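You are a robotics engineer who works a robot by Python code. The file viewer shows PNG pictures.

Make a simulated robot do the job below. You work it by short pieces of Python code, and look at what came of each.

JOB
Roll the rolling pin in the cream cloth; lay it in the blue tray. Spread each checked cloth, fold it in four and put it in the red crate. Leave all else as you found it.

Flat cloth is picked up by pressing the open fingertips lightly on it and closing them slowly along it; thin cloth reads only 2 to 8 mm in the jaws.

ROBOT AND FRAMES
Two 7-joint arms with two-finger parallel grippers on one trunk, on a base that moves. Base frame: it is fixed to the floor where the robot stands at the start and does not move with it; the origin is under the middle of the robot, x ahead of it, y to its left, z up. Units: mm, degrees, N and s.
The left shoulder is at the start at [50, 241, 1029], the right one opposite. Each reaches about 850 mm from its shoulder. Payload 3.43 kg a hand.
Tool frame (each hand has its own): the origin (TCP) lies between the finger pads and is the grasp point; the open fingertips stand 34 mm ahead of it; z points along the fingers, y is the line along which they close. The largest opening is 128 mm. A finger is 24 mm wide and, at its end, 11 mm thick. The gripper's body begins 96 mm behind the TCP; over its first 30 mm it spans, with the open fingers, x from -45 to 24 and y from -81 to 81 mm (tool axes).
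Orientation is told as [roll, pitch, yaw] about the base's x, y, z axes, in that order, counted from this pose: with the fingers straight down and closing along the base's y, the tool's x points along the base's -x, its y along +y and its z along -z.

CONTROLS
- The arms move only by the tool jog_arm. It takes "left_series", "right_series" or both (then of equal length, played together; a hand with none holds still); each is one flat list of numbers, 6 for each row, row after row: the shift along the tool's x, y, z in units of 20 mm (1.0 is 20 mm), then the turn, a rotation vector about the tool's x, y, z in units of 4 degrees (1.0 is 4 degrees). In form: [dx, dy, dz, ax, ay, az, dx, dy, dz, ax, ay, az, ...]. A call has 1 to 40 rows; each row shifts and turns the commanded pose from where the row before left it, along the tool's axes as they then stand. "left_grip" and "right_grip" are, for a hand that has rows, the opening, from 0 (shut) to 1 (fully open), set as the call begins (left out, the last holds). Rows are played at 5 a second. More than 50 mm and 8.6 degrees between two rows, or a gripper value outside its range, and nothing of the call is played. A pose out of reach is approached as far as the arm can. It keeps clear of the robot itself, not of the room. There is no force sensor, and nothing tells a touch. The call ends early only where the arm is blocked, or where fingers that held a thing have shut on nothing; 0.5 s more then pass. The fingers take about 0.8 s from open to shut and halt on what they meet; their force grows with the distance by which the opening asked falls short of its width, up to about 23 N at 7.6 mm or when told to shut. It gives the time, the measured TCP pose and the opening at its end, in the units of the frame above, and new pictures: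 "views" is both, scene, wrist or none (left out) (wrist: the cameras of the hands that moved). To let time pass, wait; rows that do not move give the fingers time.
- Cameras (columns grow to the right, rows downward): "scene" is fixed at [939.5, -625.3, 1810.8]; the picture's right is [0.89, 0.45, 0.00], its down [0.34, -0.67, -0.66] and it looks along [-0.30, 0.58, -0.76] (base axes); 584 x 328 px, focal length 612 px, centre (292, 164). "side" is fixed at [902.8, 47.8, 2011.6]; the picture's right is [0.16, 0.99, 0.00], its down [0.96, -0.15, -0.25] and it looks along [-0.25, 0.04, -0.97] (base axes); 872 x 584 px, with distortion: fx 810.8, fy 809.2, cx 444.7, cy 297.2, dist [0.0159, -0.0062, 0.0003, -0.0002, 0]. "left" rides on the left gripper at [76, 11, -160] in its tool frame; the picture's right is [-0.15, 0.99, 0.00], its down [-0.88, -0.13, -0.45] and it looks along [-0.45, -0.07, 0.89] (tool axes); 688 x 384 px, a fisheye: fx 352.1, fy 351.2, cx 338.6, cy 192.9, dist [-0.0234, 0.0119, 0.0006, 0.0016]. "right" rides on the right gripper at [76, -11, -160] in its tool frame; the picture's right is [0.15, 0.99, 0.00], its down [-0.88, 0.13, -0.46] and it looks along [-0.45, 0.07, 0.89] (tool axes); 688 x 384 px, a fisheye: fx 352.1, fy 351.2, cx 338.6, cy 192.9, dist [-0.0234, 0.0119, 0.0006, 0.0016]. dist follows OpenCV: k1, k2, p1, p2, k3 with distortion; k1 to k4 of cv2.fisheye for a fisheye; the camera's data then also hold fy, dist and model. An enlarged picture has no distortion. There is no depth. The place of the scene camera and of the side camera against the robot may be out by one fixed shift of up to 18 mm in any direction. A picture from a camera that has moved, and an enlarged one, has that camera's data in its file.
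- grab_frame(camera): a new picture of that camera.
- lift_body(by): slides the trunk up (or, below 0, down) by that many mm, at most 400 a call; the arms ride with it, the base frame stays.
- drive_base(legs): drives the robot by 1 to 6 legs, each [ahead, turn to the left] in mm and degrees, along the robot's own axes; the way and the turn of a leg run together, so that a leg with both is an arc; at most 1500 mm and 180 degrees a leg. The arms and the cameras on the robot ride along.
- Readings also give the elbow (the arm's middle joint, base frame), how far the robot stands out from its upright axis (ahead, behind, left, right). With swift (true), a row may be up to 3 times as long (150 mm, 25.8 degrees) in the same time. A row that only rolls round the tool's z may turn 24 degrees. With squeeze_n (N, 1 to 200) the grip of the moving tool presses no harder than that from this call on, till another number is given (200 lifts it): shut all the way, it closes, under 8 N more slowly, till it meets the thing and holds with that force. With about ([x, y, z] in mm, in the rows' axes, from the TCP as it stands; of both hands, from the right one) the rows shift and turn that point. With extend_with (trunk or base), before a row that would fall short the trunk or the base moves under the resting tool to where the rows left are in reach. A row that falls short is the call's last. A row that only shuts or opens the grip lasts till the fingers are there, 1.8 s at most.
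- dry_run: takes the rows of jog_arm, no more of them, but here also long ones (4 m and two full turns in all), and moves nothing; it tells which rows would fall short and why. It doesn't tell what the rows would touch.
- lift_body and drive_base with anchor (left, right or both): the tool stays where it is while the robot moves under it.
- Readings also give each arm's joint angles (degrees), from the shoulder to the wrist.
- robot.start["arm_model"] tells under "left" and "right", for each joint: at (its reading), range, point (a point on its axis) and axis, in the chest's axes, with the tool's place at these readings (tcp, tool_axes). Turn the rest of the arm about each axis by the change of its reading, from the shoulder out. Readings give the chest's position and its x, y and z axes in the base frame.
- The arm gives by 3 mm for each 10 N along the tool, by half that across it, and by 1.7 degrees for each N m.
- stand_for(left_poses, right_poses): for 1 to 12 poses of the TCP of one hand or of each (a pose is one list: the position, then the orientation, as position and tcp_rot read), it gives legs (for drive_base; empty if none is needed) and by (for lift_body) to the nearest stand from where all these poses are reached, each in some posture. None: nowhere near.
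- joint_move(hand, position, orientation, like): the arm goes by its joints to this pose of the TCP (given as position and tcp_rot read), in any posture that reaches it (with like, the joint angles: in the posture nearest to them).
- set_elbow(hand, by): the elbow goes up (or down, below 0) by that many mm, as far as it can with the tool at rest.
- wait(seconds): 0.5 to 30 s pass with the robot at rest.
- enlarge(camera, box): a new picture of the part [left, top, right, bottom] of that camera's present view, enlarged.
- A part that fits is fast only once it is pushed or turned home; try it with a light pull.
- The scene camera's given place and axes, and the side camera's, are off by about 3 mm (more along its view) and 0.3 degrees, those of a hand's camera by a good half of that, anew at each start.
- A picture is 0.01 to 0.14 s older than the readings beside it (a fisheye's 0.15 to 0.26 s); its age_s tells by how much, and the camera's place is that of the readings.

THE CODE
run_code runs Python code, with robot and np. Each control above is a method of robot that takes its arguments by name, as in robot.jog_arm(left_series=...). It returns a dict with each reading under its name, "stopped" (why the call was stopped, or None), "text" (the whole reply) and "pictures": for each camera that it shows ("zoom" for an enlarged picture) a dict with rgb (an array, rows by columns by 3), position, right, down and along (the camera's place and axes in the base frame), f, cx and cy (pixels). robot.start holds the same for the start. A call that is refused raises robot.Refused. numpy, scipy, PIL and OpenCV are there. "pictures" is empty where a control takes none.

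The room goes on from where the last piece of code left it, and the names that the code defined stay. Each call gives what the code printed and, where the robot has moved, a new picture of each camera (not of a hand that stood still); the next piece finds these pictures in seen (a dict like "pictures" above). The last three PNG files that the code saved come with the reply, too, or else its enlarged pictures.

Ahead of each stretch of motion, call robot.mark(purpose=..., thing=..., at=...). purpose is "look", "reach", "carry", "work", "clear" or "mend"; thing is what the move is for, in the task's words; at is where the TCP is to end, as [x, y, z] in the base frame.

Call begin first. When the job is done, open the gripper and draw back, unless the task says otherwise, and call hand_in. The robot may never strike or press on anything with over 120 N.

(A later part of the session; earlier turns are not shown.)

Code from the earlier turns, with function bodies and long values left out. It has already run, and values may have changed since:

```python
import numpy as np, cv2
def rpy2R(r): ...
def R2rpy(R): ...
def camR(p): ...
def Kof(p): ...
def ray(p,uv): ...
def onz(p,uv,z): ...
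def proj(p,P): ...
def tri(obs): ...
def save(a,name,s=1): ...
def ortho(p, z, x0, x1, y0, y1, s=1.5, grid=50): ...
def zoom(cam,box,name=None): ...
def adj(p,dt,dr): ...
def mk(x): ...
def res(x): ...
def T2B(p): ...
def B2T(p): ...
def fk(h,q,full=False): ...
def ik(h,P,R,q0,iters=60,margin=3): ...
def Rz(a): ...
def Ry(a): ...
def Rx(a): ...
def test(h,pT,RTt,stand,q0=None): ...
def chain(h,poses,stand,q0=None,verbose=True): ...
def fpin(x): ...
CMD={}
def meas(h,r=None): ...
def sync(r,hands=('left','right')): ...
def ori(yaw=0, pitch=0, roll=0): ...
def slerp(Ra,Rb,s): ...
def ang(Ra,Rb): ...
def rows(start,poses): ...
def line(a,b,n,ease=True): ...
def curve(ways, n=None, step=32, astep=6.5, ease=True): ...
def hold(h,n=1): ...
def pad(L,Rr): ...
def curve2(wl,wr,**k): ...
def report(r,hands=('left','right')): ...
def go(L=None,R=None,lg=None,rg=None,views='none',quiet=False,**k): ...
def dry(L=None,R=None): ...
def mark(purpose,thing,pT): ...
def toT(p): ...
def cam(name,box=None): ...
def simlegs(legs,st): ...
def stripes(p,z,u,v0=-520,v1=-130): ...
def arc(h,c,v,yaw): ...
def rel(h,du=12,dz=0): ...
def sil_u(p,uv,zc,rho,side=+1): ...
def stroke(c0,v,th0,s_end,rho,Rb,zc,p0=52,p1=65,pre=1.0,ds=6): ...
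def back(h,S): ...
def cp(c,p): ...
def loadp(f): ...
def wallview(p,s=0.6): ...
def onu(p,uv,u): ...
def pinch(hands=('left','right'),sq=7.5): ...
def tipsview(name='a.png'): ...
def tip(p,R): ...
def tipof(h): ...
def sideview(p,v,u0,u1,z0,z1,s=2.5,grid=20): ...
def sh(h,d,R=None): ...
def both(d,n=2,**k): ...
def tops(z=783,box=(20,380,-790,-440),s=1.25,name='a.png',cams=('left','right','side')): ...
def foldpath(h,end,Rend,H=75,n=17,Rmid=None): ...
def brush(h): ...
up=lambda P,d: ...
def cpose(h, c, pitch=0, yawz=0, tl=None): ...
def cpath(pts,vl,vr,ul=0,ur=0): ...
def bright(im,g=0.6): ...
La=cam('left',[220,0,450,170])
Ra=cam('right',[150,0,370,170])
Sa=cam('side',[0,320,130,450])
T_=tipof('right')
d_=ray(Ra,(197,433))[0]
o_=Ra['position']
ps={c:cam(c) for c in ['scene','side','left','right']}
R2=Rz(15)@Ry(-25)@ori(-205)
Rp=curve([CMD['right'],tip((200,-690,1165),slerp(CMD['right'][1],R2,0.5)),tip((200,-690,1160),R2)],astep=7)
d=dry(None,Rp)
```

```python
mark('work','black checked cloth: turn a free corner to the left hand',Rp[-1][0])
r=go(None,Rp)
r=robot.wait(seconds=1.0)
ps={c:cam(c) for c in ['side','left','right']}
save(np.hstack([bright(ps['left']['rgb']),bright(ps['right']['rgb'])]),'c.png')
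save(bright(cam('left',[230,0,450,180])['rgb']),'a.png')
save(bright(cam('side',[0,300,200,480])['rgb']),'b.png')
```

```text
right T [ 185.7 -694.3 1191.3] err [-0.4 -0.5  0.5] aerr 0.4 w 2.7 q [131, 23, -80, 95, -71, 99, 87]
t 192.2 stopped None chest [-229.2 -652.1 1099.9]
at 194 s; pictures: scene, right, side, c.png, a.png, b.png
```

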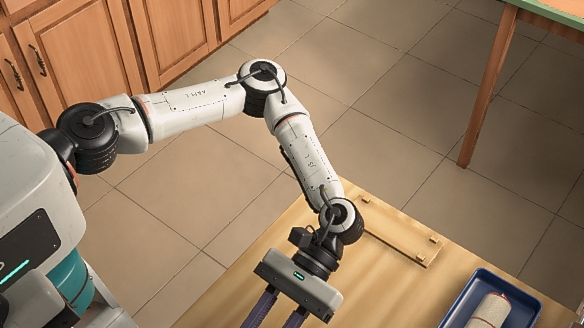

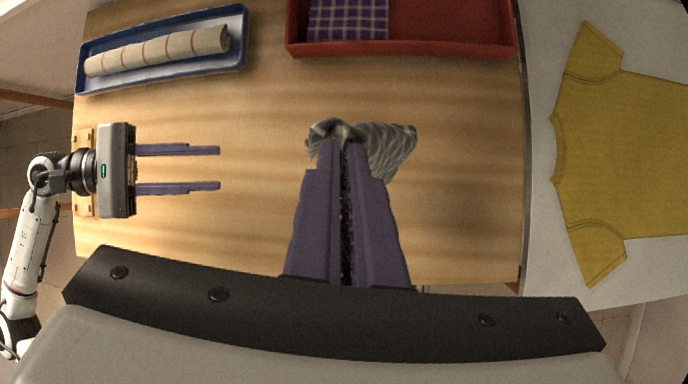

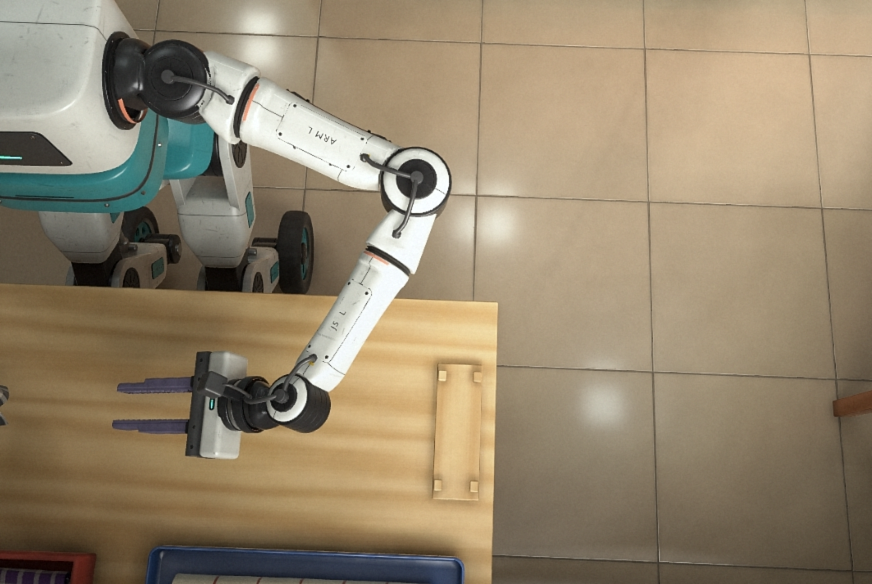

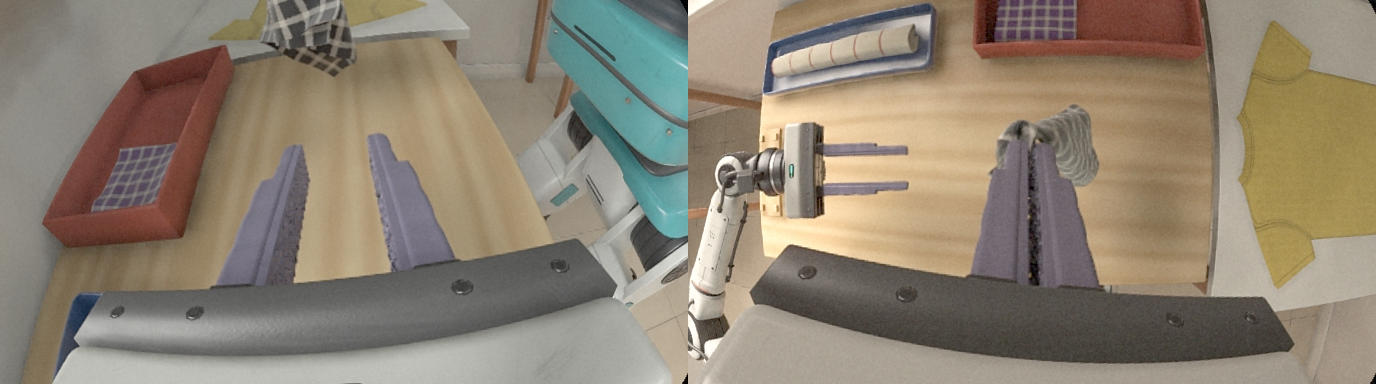

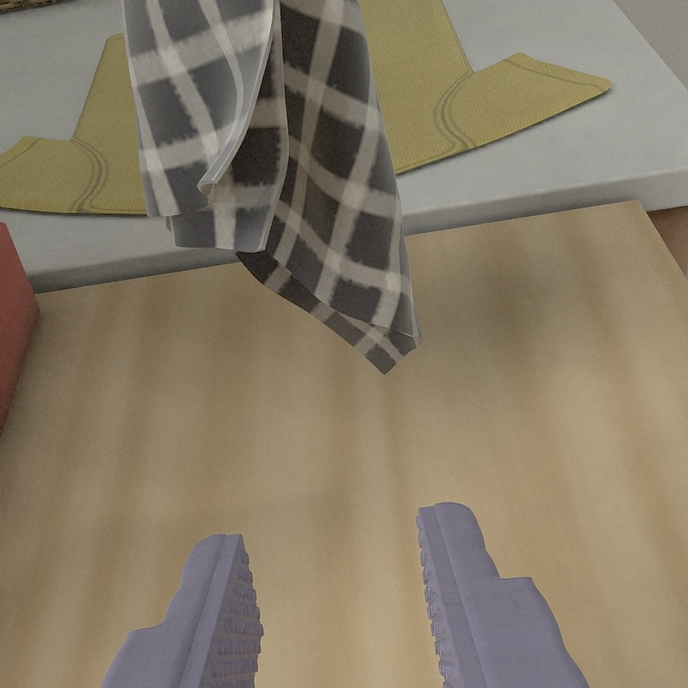

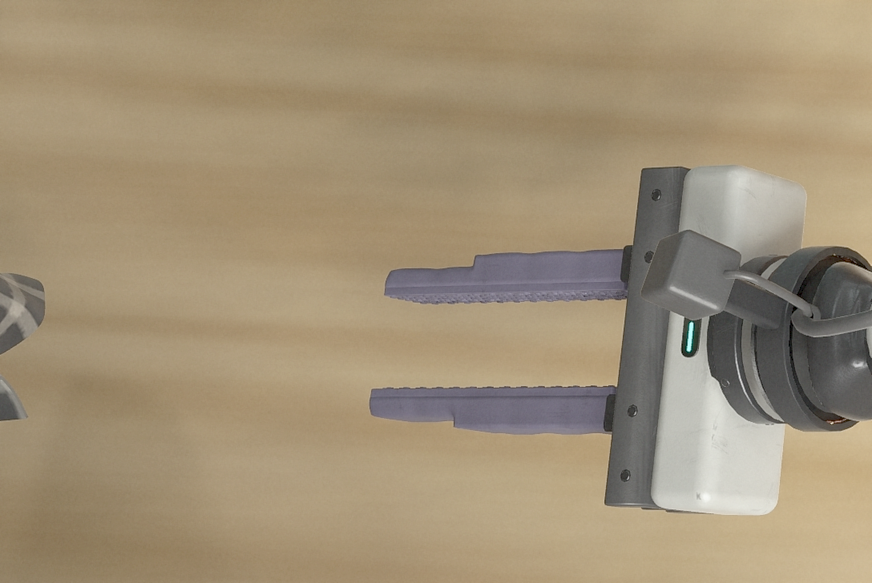

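```python
La=cam('left',[230,0,400,110]); Ra=cam('right',[280,80,440,200]); Sa=cam('side',[0,340,100,460])
save(bright(La['rgb']),'a.png',1.5); save(bright(Ra['rgb']),'b.png',1.5); save(bright(Sa['rgb']),'c.png')
print(La['rgb'].shape,Ra['rgb'].shape,Sa['rgb'].shape)
```

```text
(688, 688, 3) (688, 688, 3) (583, 872, 3)
at 197 s; pictures: a.png, b.png, c.png
```

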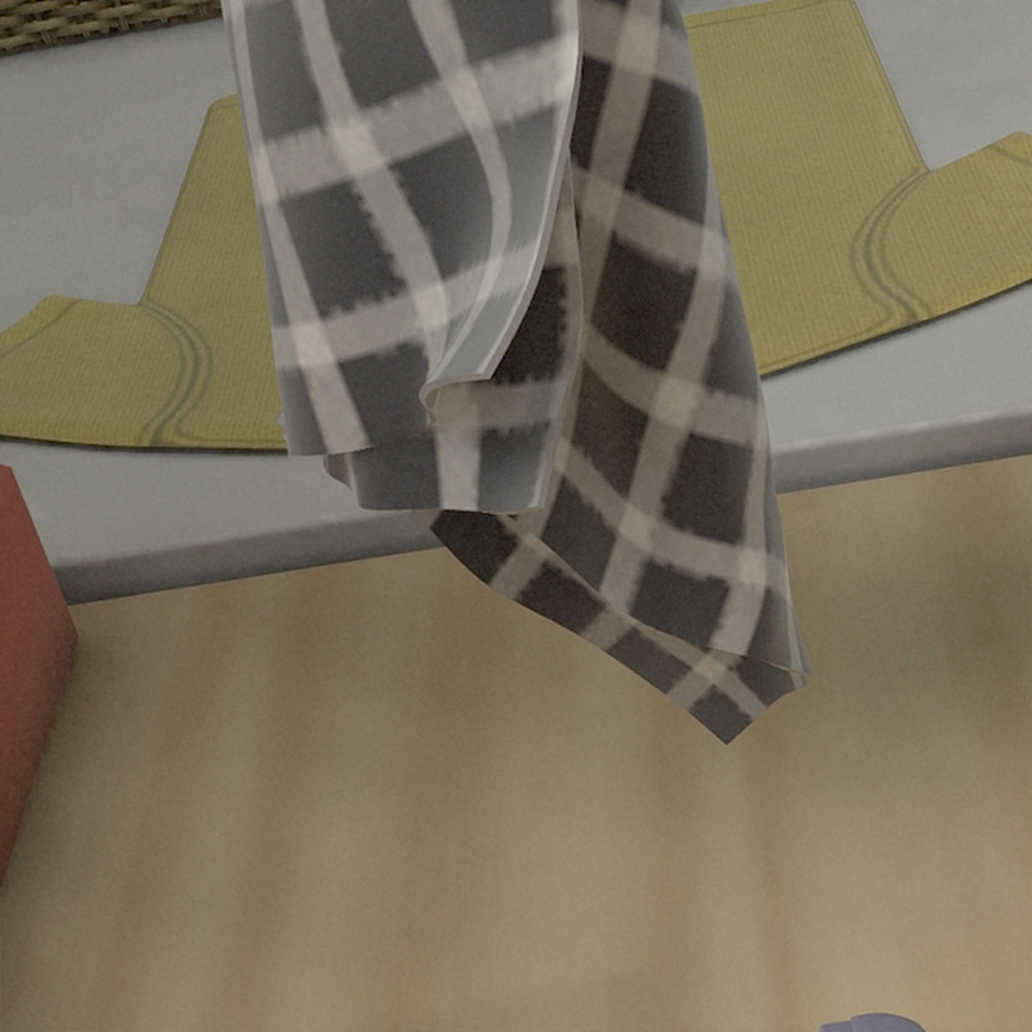

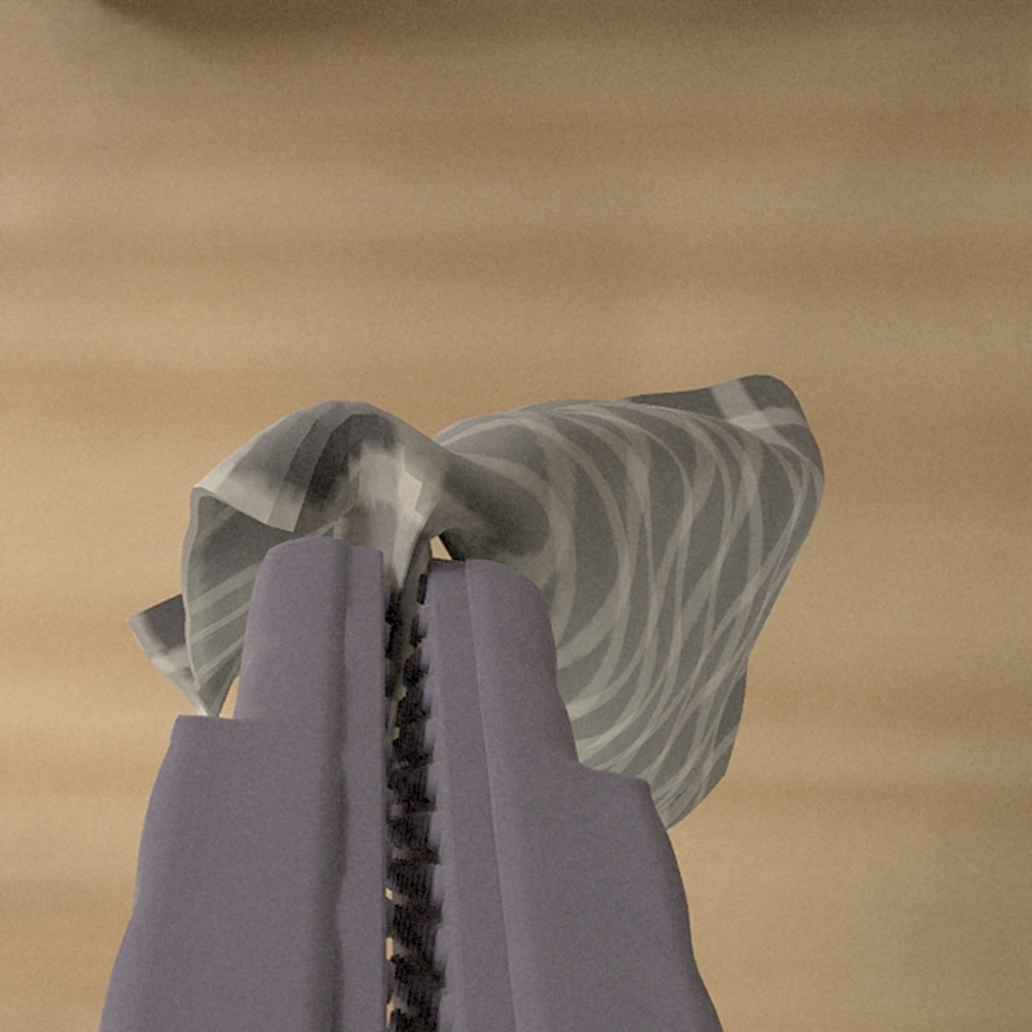

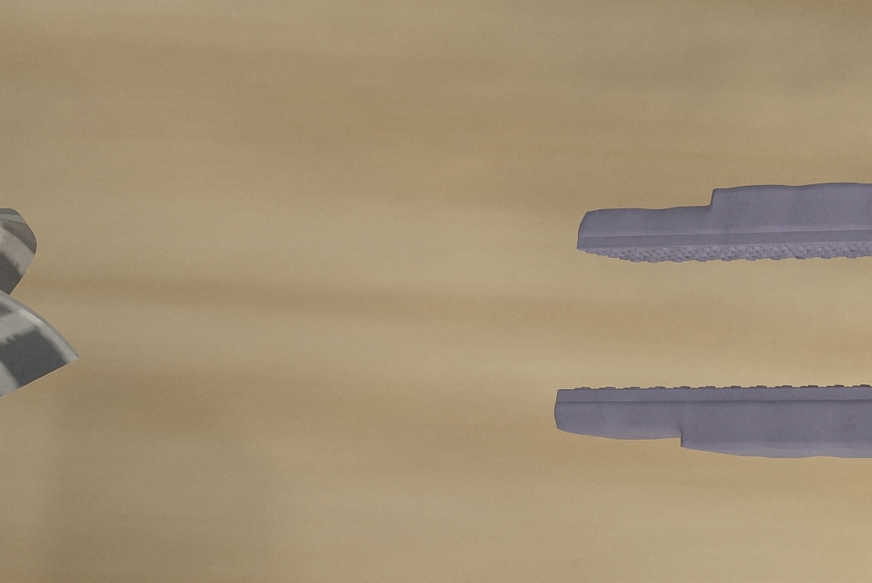

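```python
print(tri([(La,(488/1.5,378/1.5)),(Ra,(128/1.5,618/1.5)),(Sa,(79,356))]))
print(tri([(La,(488/1.5,378/1.5)),(Ra,(128/1.5,618/1.5))]))
print(tri([(La,(488/1.5,378/1.5)),(Sa,(79,356))]))
Lb=cam('left',[230,0,400,110]); Rb=cam('right',[280,80,440,200]); Sb=cam('side',[0,340,100,460])
save(np.hstack([bright(La['rgb'])[100:400,150:450],bright(Lb['rgb'])[100:400,150:450]]),'a.png',2); save(np.hstack([bright(Ra['rgb'])[250:550,0:300],bright(Rb['rgb'])[250:550,0:300]]),'b.png',2); save(np.hstack([bright(Sa['rgb'])[180:420,:200],bright(Sb['rgb'])[180:420,:200]]),'c.png',2)
```

```text
(array([ 214.5, -619.9,  966.7]), [1.0, 0.5, 1.4])
(array([ 213.9, -620.3,  967.1]), [0.2, 0.2])
(array([ 214.7, -619.2,  967.3]), [1.2, 1.2])
at 198 s; pictures: a.png, b.png, c.png
```

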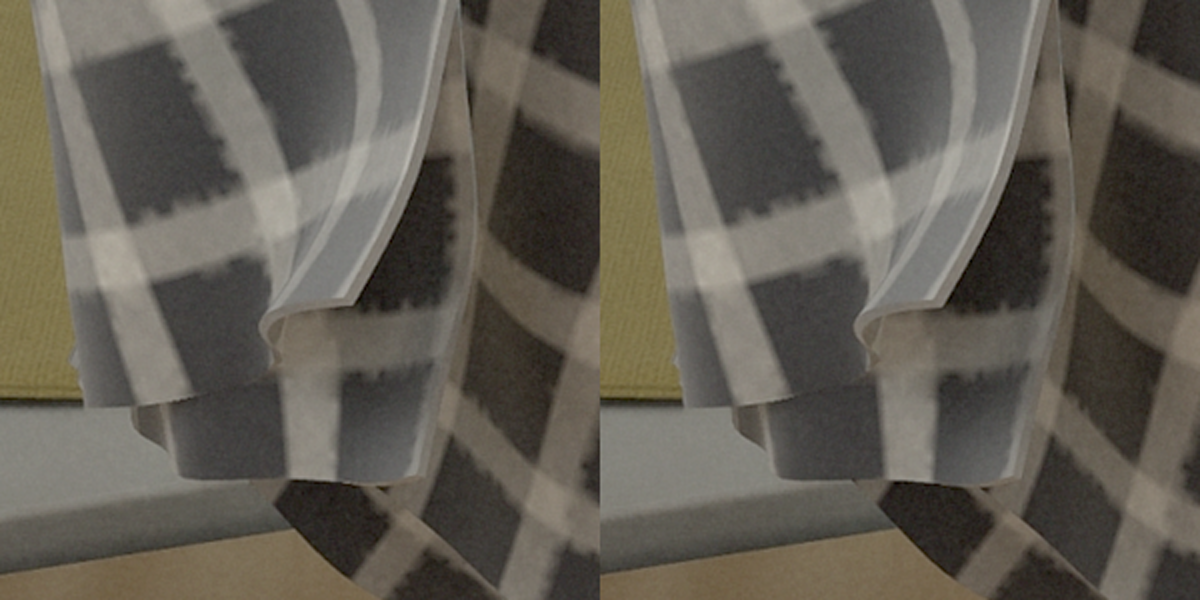

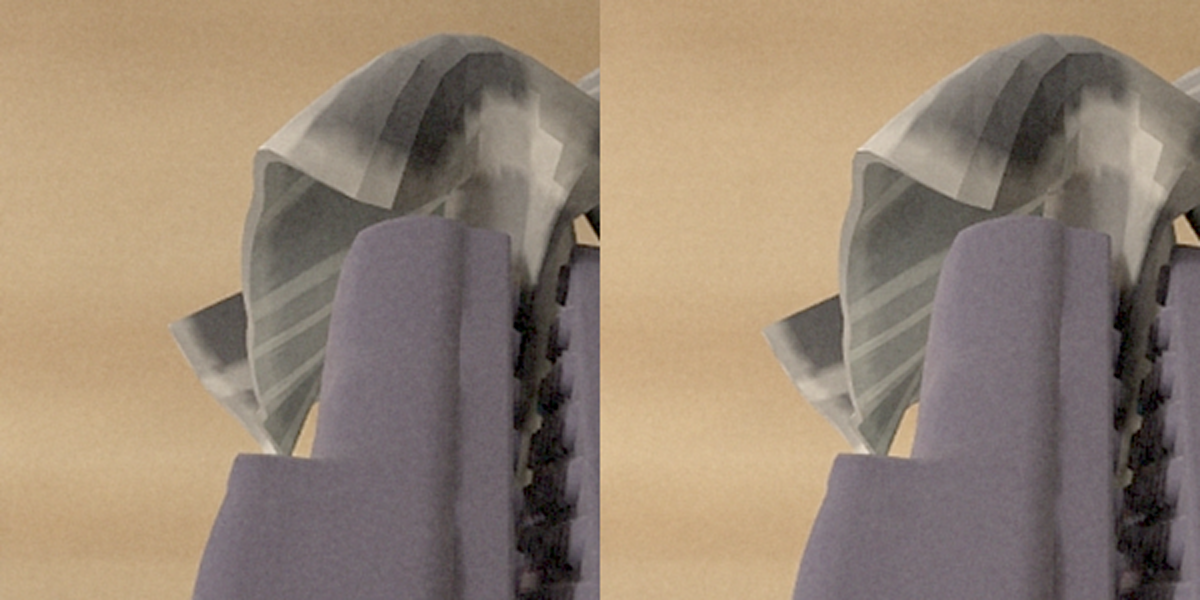

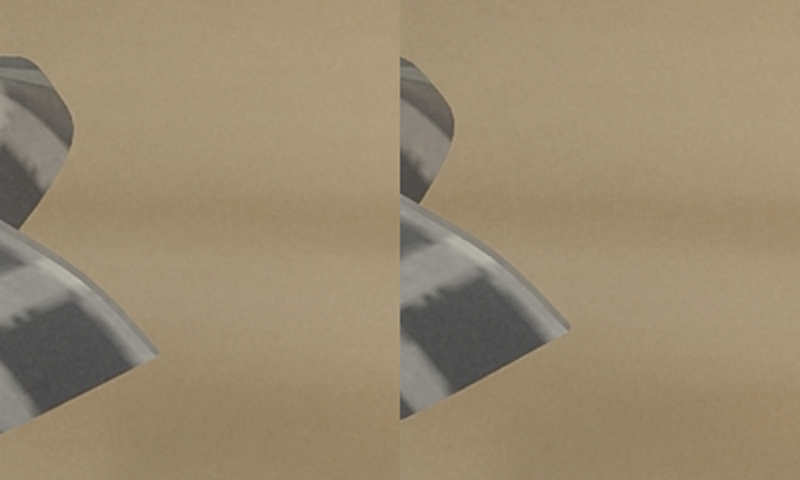

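```python
Rc=cam('right',[300,110,370,180]); save(bright(Rc['rgb'],0.8),'a.png',1.5)
print(CMD['right'][1].round(2))
```

```text
[[ 0.9 -0.1  0.4]
 [-0.2 -1.   0.1]
 [ 0.4 -0.2 -0.9]]
at 198 s; pictures: a.png
```

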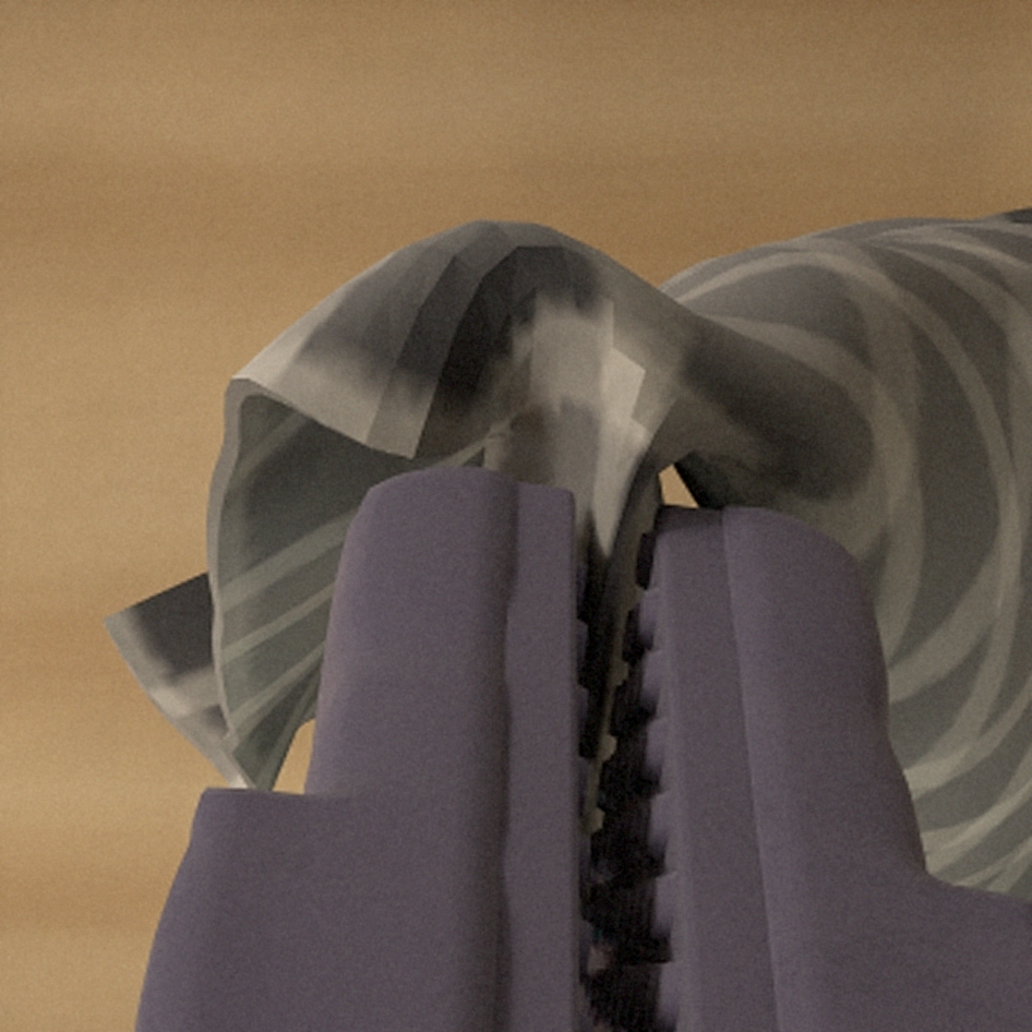

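```python
print(tri([(La,(545/1.5,505/1.5)),(Sa,(37,240))]))
Kc=tri([(Lb,(150+345/2-0,100+303/2)),(Rb,(163/2,250+331/2)),(Sb,(170/2,180+327/2))]); print(Kc)
RL=ori(90,0,-80)@Rz(0)
for a in (30,-30): print(a,(RL@Rz(a)).round(2).T)
```

```text
(array([ 197.1, -645.2,  941.3]), [14.3, 14.3])
(array([ 213.2, -618.6,  967.4]), [1.0, 0.6, 1.0])
30 [[-0.5 -0.1  0.8]
 [-0.9  0.1 -0.5]
 [ 0.  -1.  -0.2]]
-30 [[ 0.5 -0.1  0.8]
 [-0.9 -0.1  0.5]
 [ 0.  -1.  -0.2]]
at 198 s; pictures: none, as the robot has not moved
```

```python
RL=ori(90,0,-82)@Rz(28)
Kc=np.array([213.5,-619,967.])
tg=Kc+np.array([0,-24,3.])
pre=tip(tg-RL[:,2]*55,RL)
Lp=line(CMD['left'],pre,7)
d=dry(Lp+[tip(tg,RL)],None); print(d['text'][:100])
if 'every row is in reach' in d['text']:
    mark('reach','black checked cloth: second corner',tip(tg,RL)[0])
    r=go(Lp,None,lg=34,squeeze_n=200 if False else 7.5)
    La=cam('left',[250,40,430,200]); Ra=cam('right',[230,90,400,220]); Sa=cam('side',[0,330,120,470])
    save(bright(La['rgb']),'a.png',1.5); save(bright(Ra['rgb']),'b.png',1.5); save(bright(Sa['rgb']),'c.png')
```

```text
every row is in reach
every row is in reach
left T [ 214.3 -554.6  983.5] err [0.8 0.3 1.1] aerr 0.2 w 32.9 q [60, 61, -67, 102, -24, 52, -113]
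t 199.9 stopped None chest [-229.1 -652.2 1099.9]
at 200 s; pictures: scene, left, side, a.png, b.png, c.png
```

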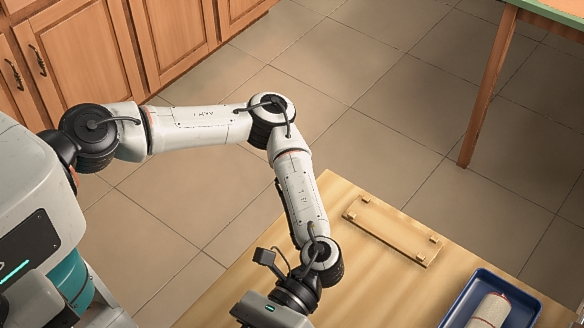

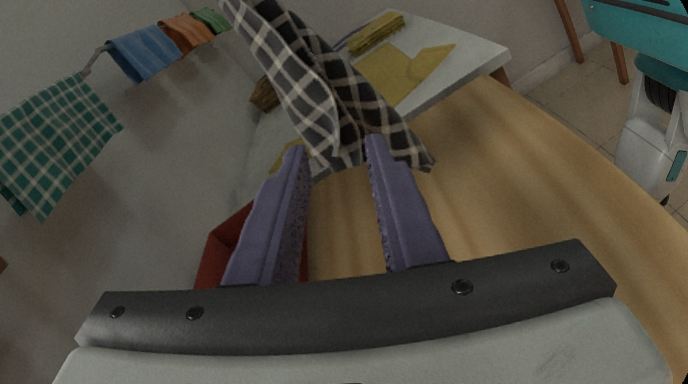

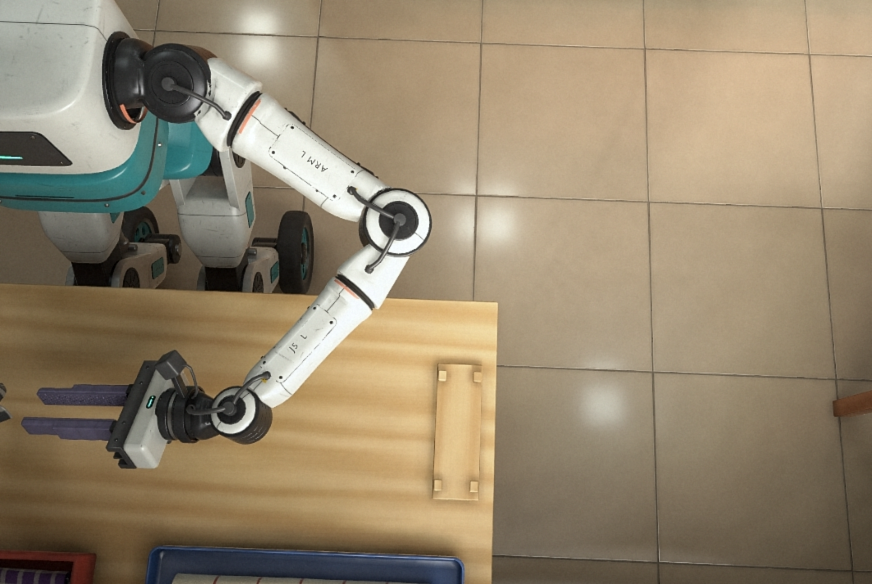

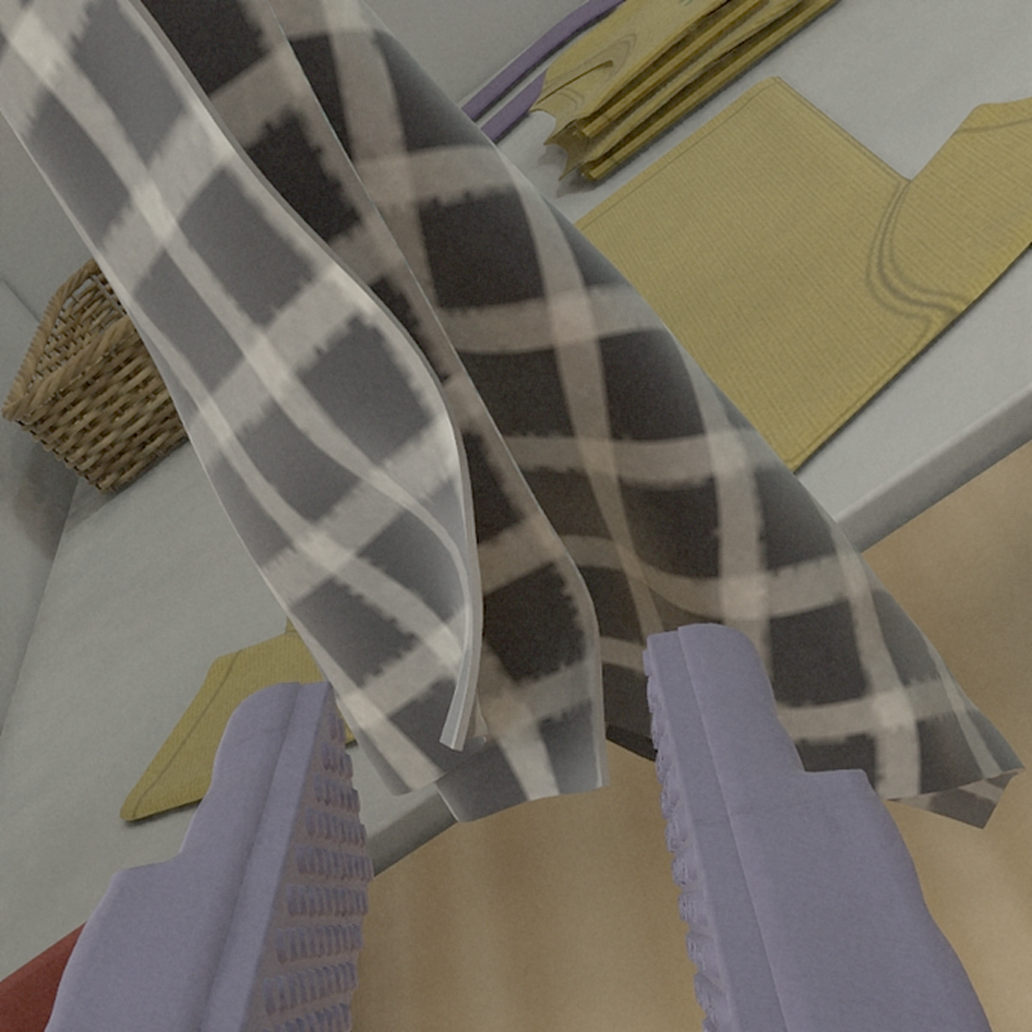

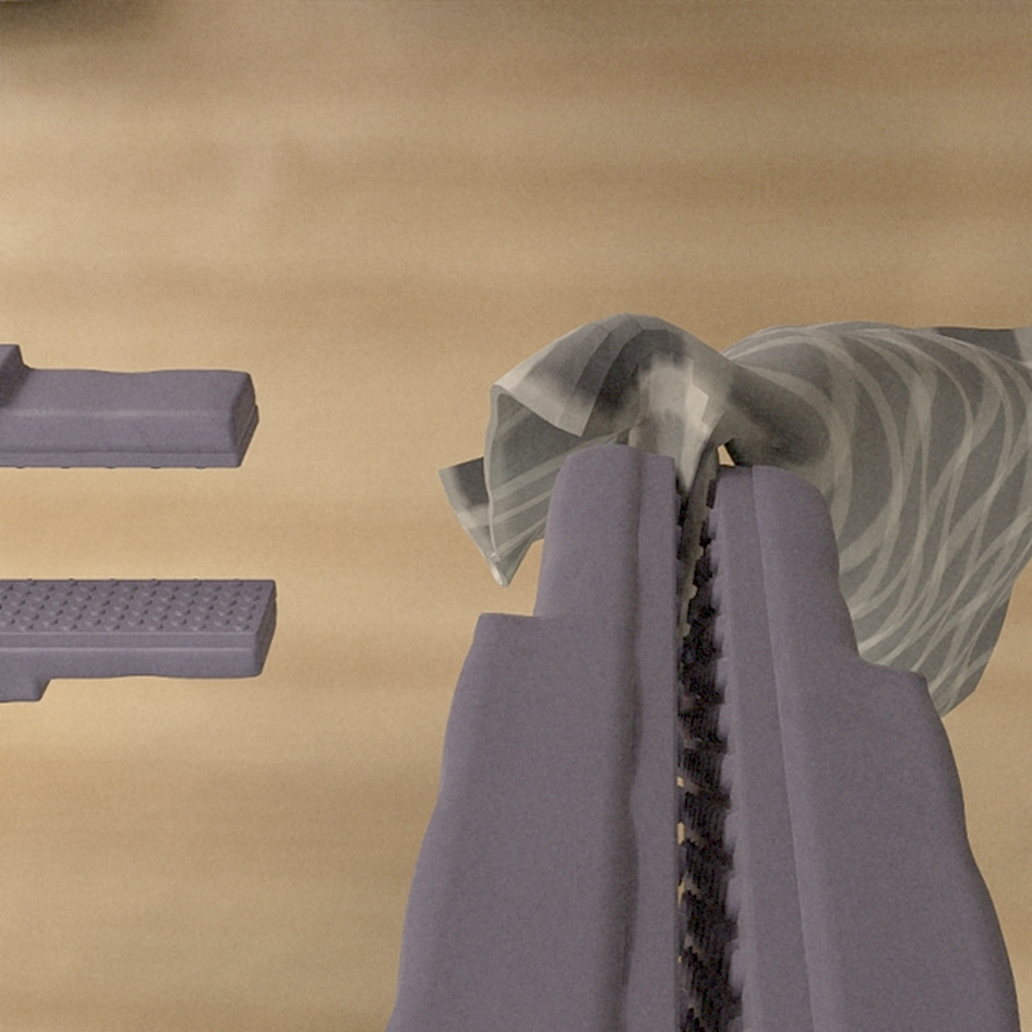

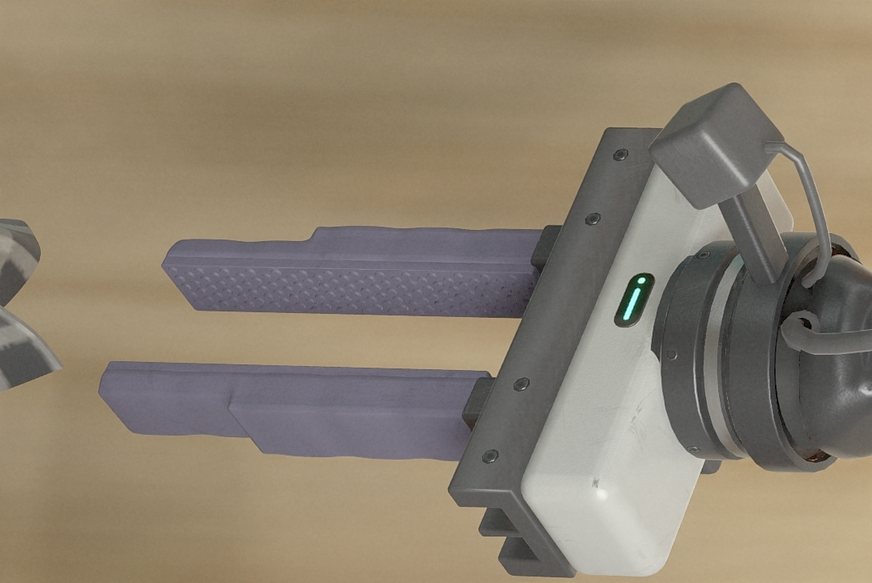

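```python
Kc,e=tri([(La,(460/1.5,750/1.5)),(Ra,(440/1.5,470/1.5)),(Sa,(62,368))]); print(Kc,e)
print((Kc-tipof('left'))@RL)
tg=Kc+RL@np.array([5.,0,25])-np.array([0.8,0.3,1.1])
Lp=line(CMD['left'],tip(tg,RL),5)
r=go(Lp,None)
La=cam('left',[250,40,430,200]); Ra=cam('right',[230,90,400,220]); Sa=cam('side',[0,330,120,470])
save(bright(La['rgb']),'a.png',1.2); save(bright(Ra['rgb']),'b.png',1.2); save(bright(Sa['rgb']),'c.png')
```

```text
[ 224.1 -620.4  968.2] [1.9, 1.3, 2.2]
[-9.4 -7.  32.9]
left T [ 221.7 -612.   973.7] err [0.8 0.4 1. ] aerr 0.3 w 32.9 q [63, 53, -72, 102, -27, 44, -110]
t 201.9 stopped None chest [-229.2 -652.  1099.6]
at 202 s; pictures: scene, left, side, a.png, b.png, c.png
```

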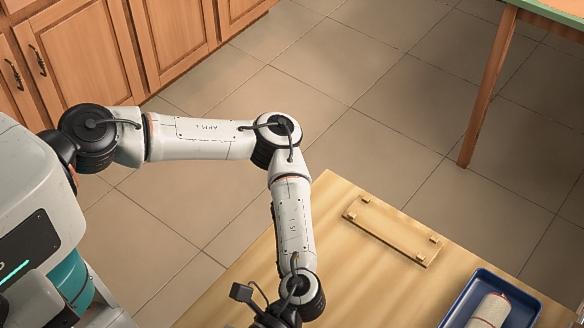

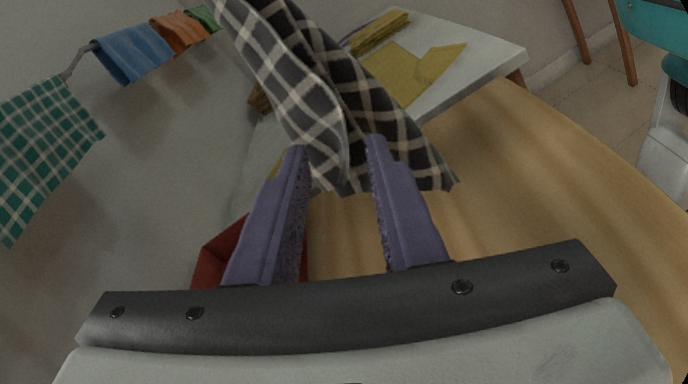

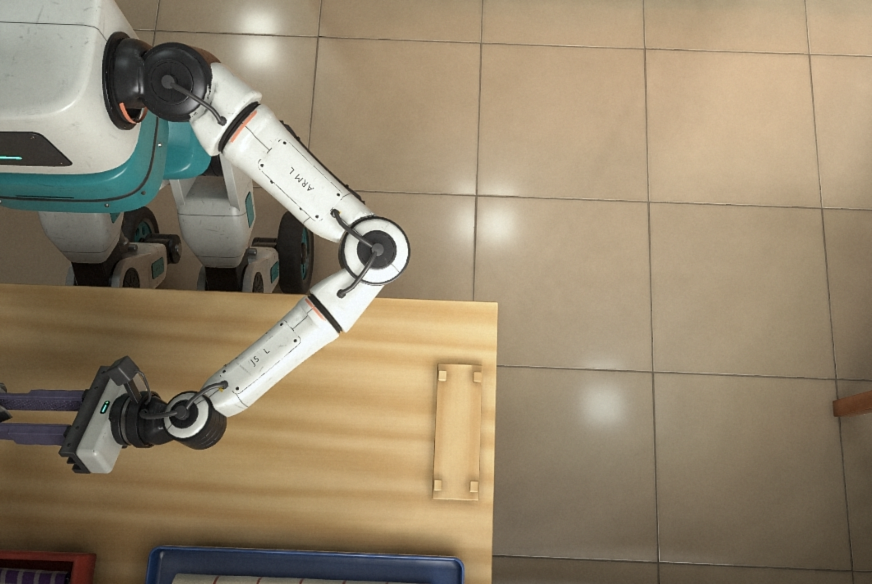

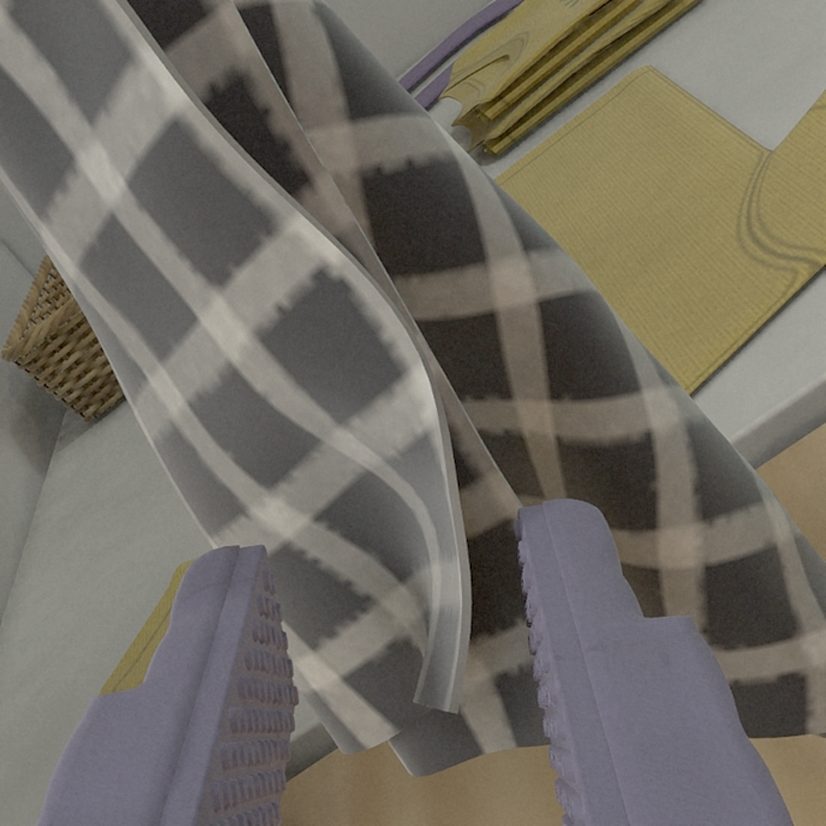

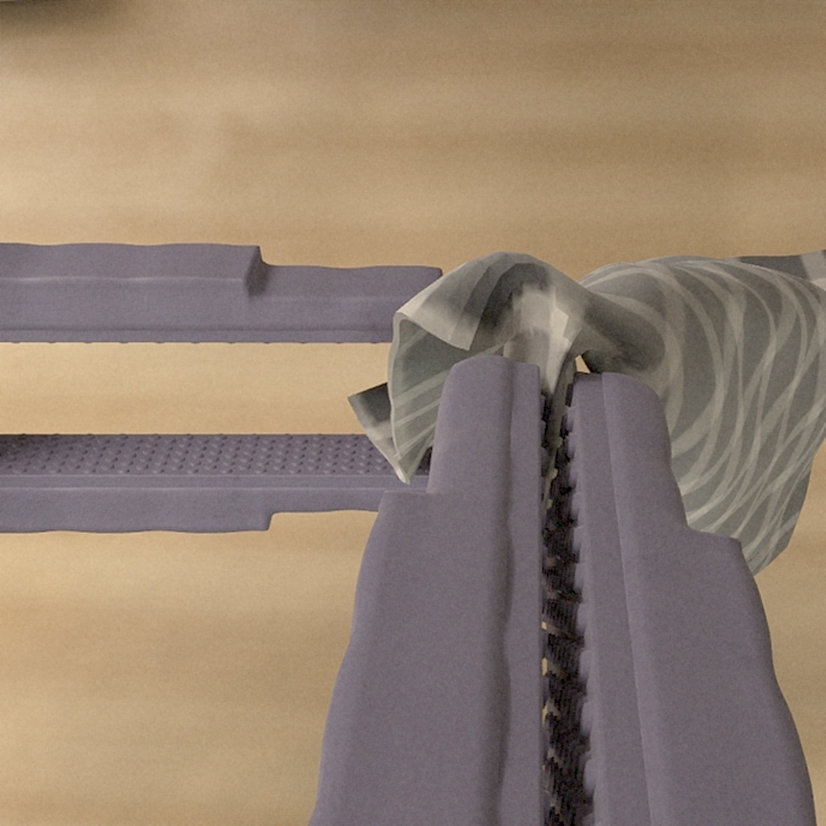

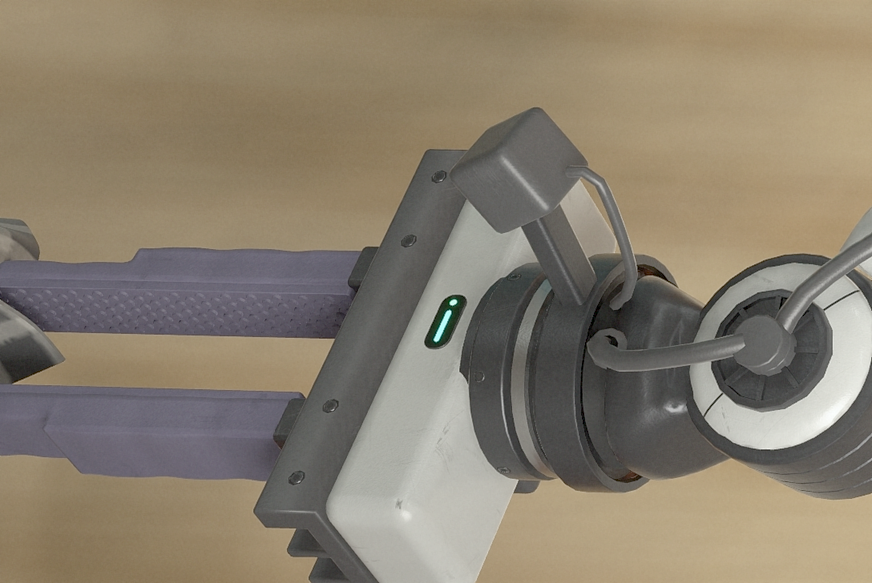

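```python
r=go(hold('left'),None,lg=0,squeeze_n=7.5)
La=cam('left',[250,40,430,200]); Ra=cam('right',[230,90,400,220])
save(np.hstack([bright(La['rgb']),bright(Ra['rgb'])]),'a.png')
```

```text
left T [ 221.7 -611.9  973.8] err [0.8 0.5 1.1] aerr 0.3 w 1.9 q [63, 53, -72, 102, -27, 44, -110]
t 204.9 stopped None chest [-229.2 -652.1 1099.5]
at 205 s; pictures: scene, left, side, a.png
```

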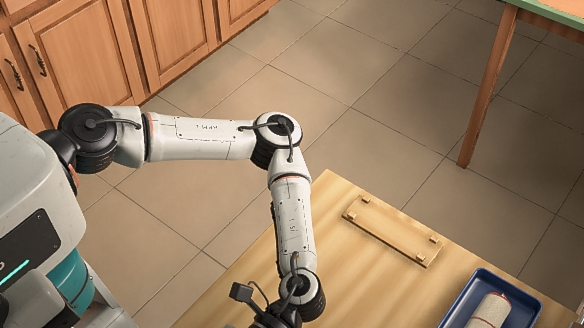

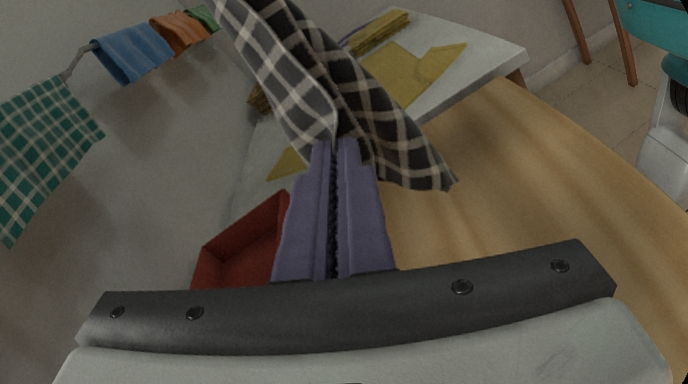

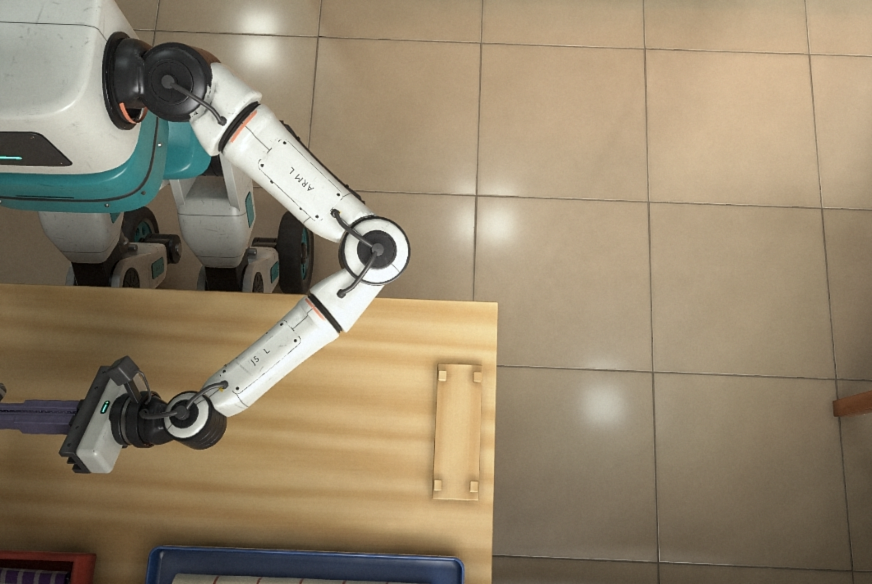

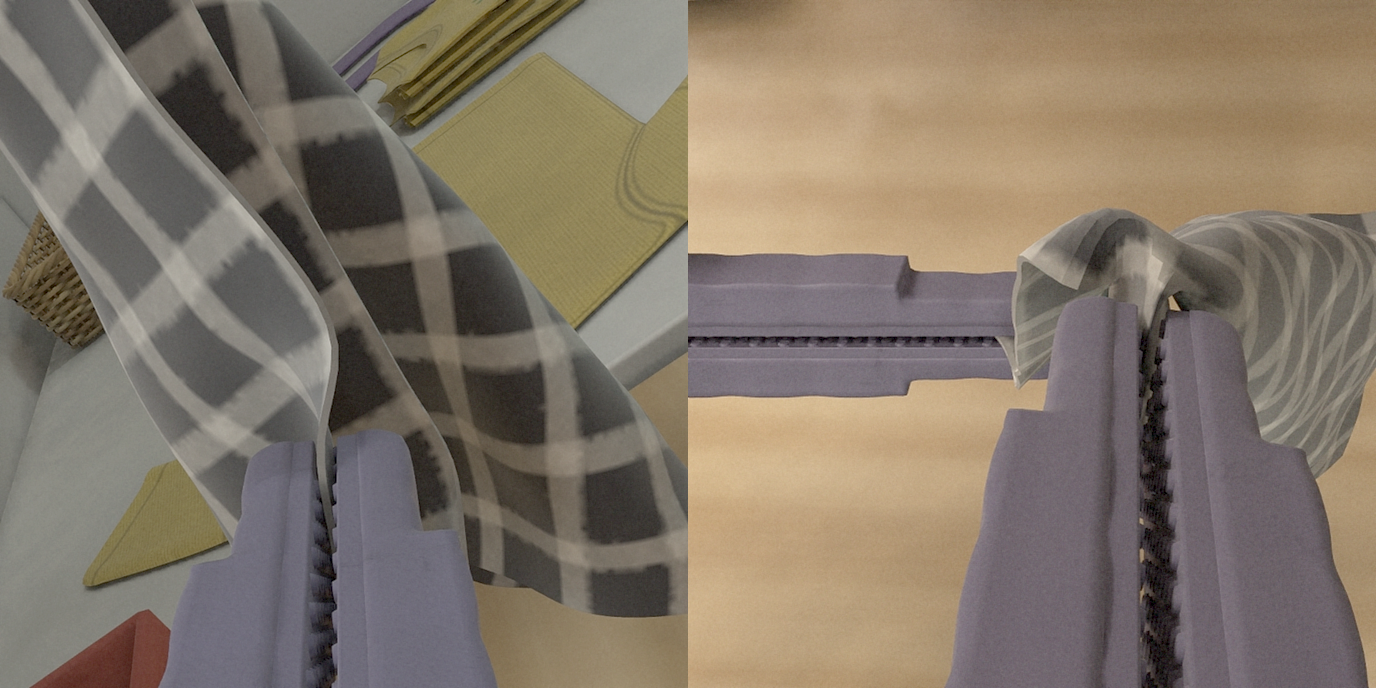

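```python
def sp(h,p,pitch,tl): return tip(p,Ry(-pitch)@(ori(90,0,-tl) if h=='left' else ori(-90,0,tl)))
Le=sp('left',(320,-510,1060),18,30); Re=sp('right',(320,-722,1060),18,25)
Lp,Rp=curve2([CMD['left'],Le],[CMD['right'],Re],astep=7)
print(len(Lp),[round(np.linalg.norm((a[0]+34*a[1][:,2])-(b[0]+34*b[1][:,2]))) for a,b in zip(Lp,Rp)])
d=dry(Lp,Rp); print(d['text'][:300])
```

```text
15 [192, 184, 177, 170, 164, 160, 159, 159, 163, 169, 177, 186, 195, 204, 212]
every row is in reach
every row is in reach
at 205 s; pictures: scene, side
```

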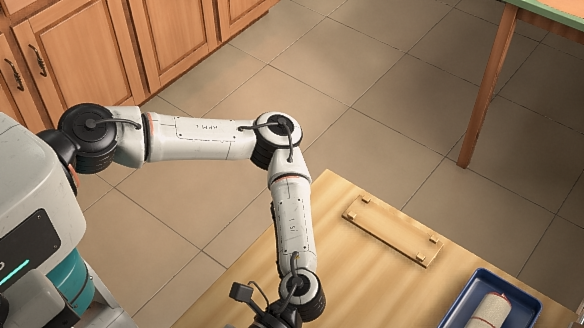

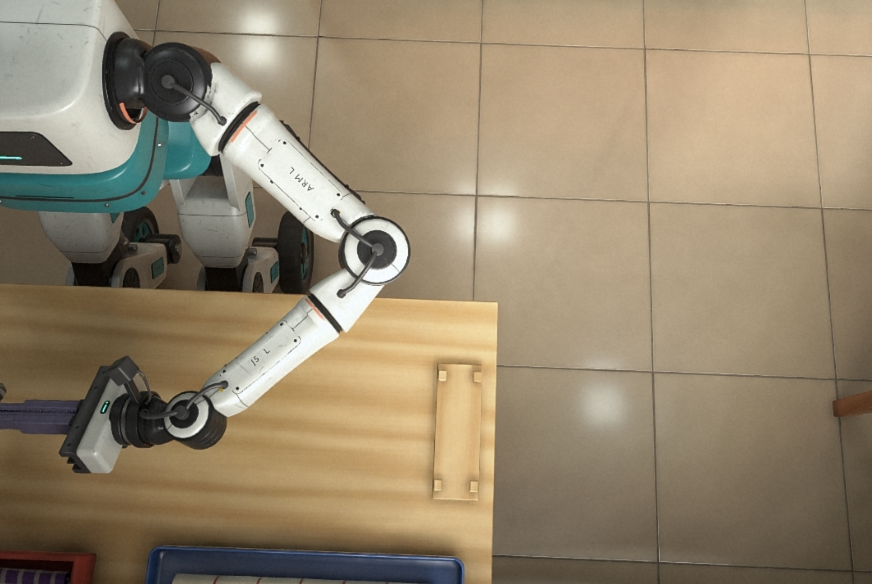

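```python
Le=sp('left',(320,-510,1068),18,30); Re=sp('right',(320,-722,1068),18,25)
Lm=tip((262,-565,1035),slerp(CMD['left'][1],Le[1],0.5)); Rm=tip((255,-712,1125),slerp(CMD['right'][1],Re[1],0.5))
Lp,Rp=curve2([CMD['left'],Lm,Le],[CMD['right'],Rm,Re],astep=6.5)
print(len(Lp),[round(np.linalg.norm((a[0]+34*a[1][:,2])-(b[0]+34*b[1][:,2]))) for a,b in zip(Lp,Rp)])
d=dry(Lp,Rp)
if d['text'].count('every row is in reach')>=1 and 'short' not in d['text']:
    mark('work','black checked cloth: spread',Le[0])
    r=go(Lp,Rp)
    La=cam('left'); Ra=cam('right'); Sa=cam('side',[0,330,260,584])
    save(np.hstack([bright(La['rgb']),bright(Ra['rgb'])]),'a.png'); save(bright(Sa['rgb']),'c.png')
else: print(d['text'])
```

```text
16 [192, 185, 179, 174, 171, 169, 170, 173, 176, 181, 186, 192, 198, 203, 208, 212]
every row is in reach
left T [ 311.5 -491.6 1096.1] err [0.6 1.4 0.1] aerr 0.4 w 2.2 q [113, 47, -89, 87, -63, 76, -52]
right T [ 310.  -736.9 1097.8] err [-0.5 -0.6  0.5] aerr 0.3 w 2.7 q [105, 35, -74, 87, -79, 84, -37]
t 208.8 stopped None chest [-229.2 -652.  1100.3]
at 209 s; pictures: scene, right, left, side, a.png, c.png
```

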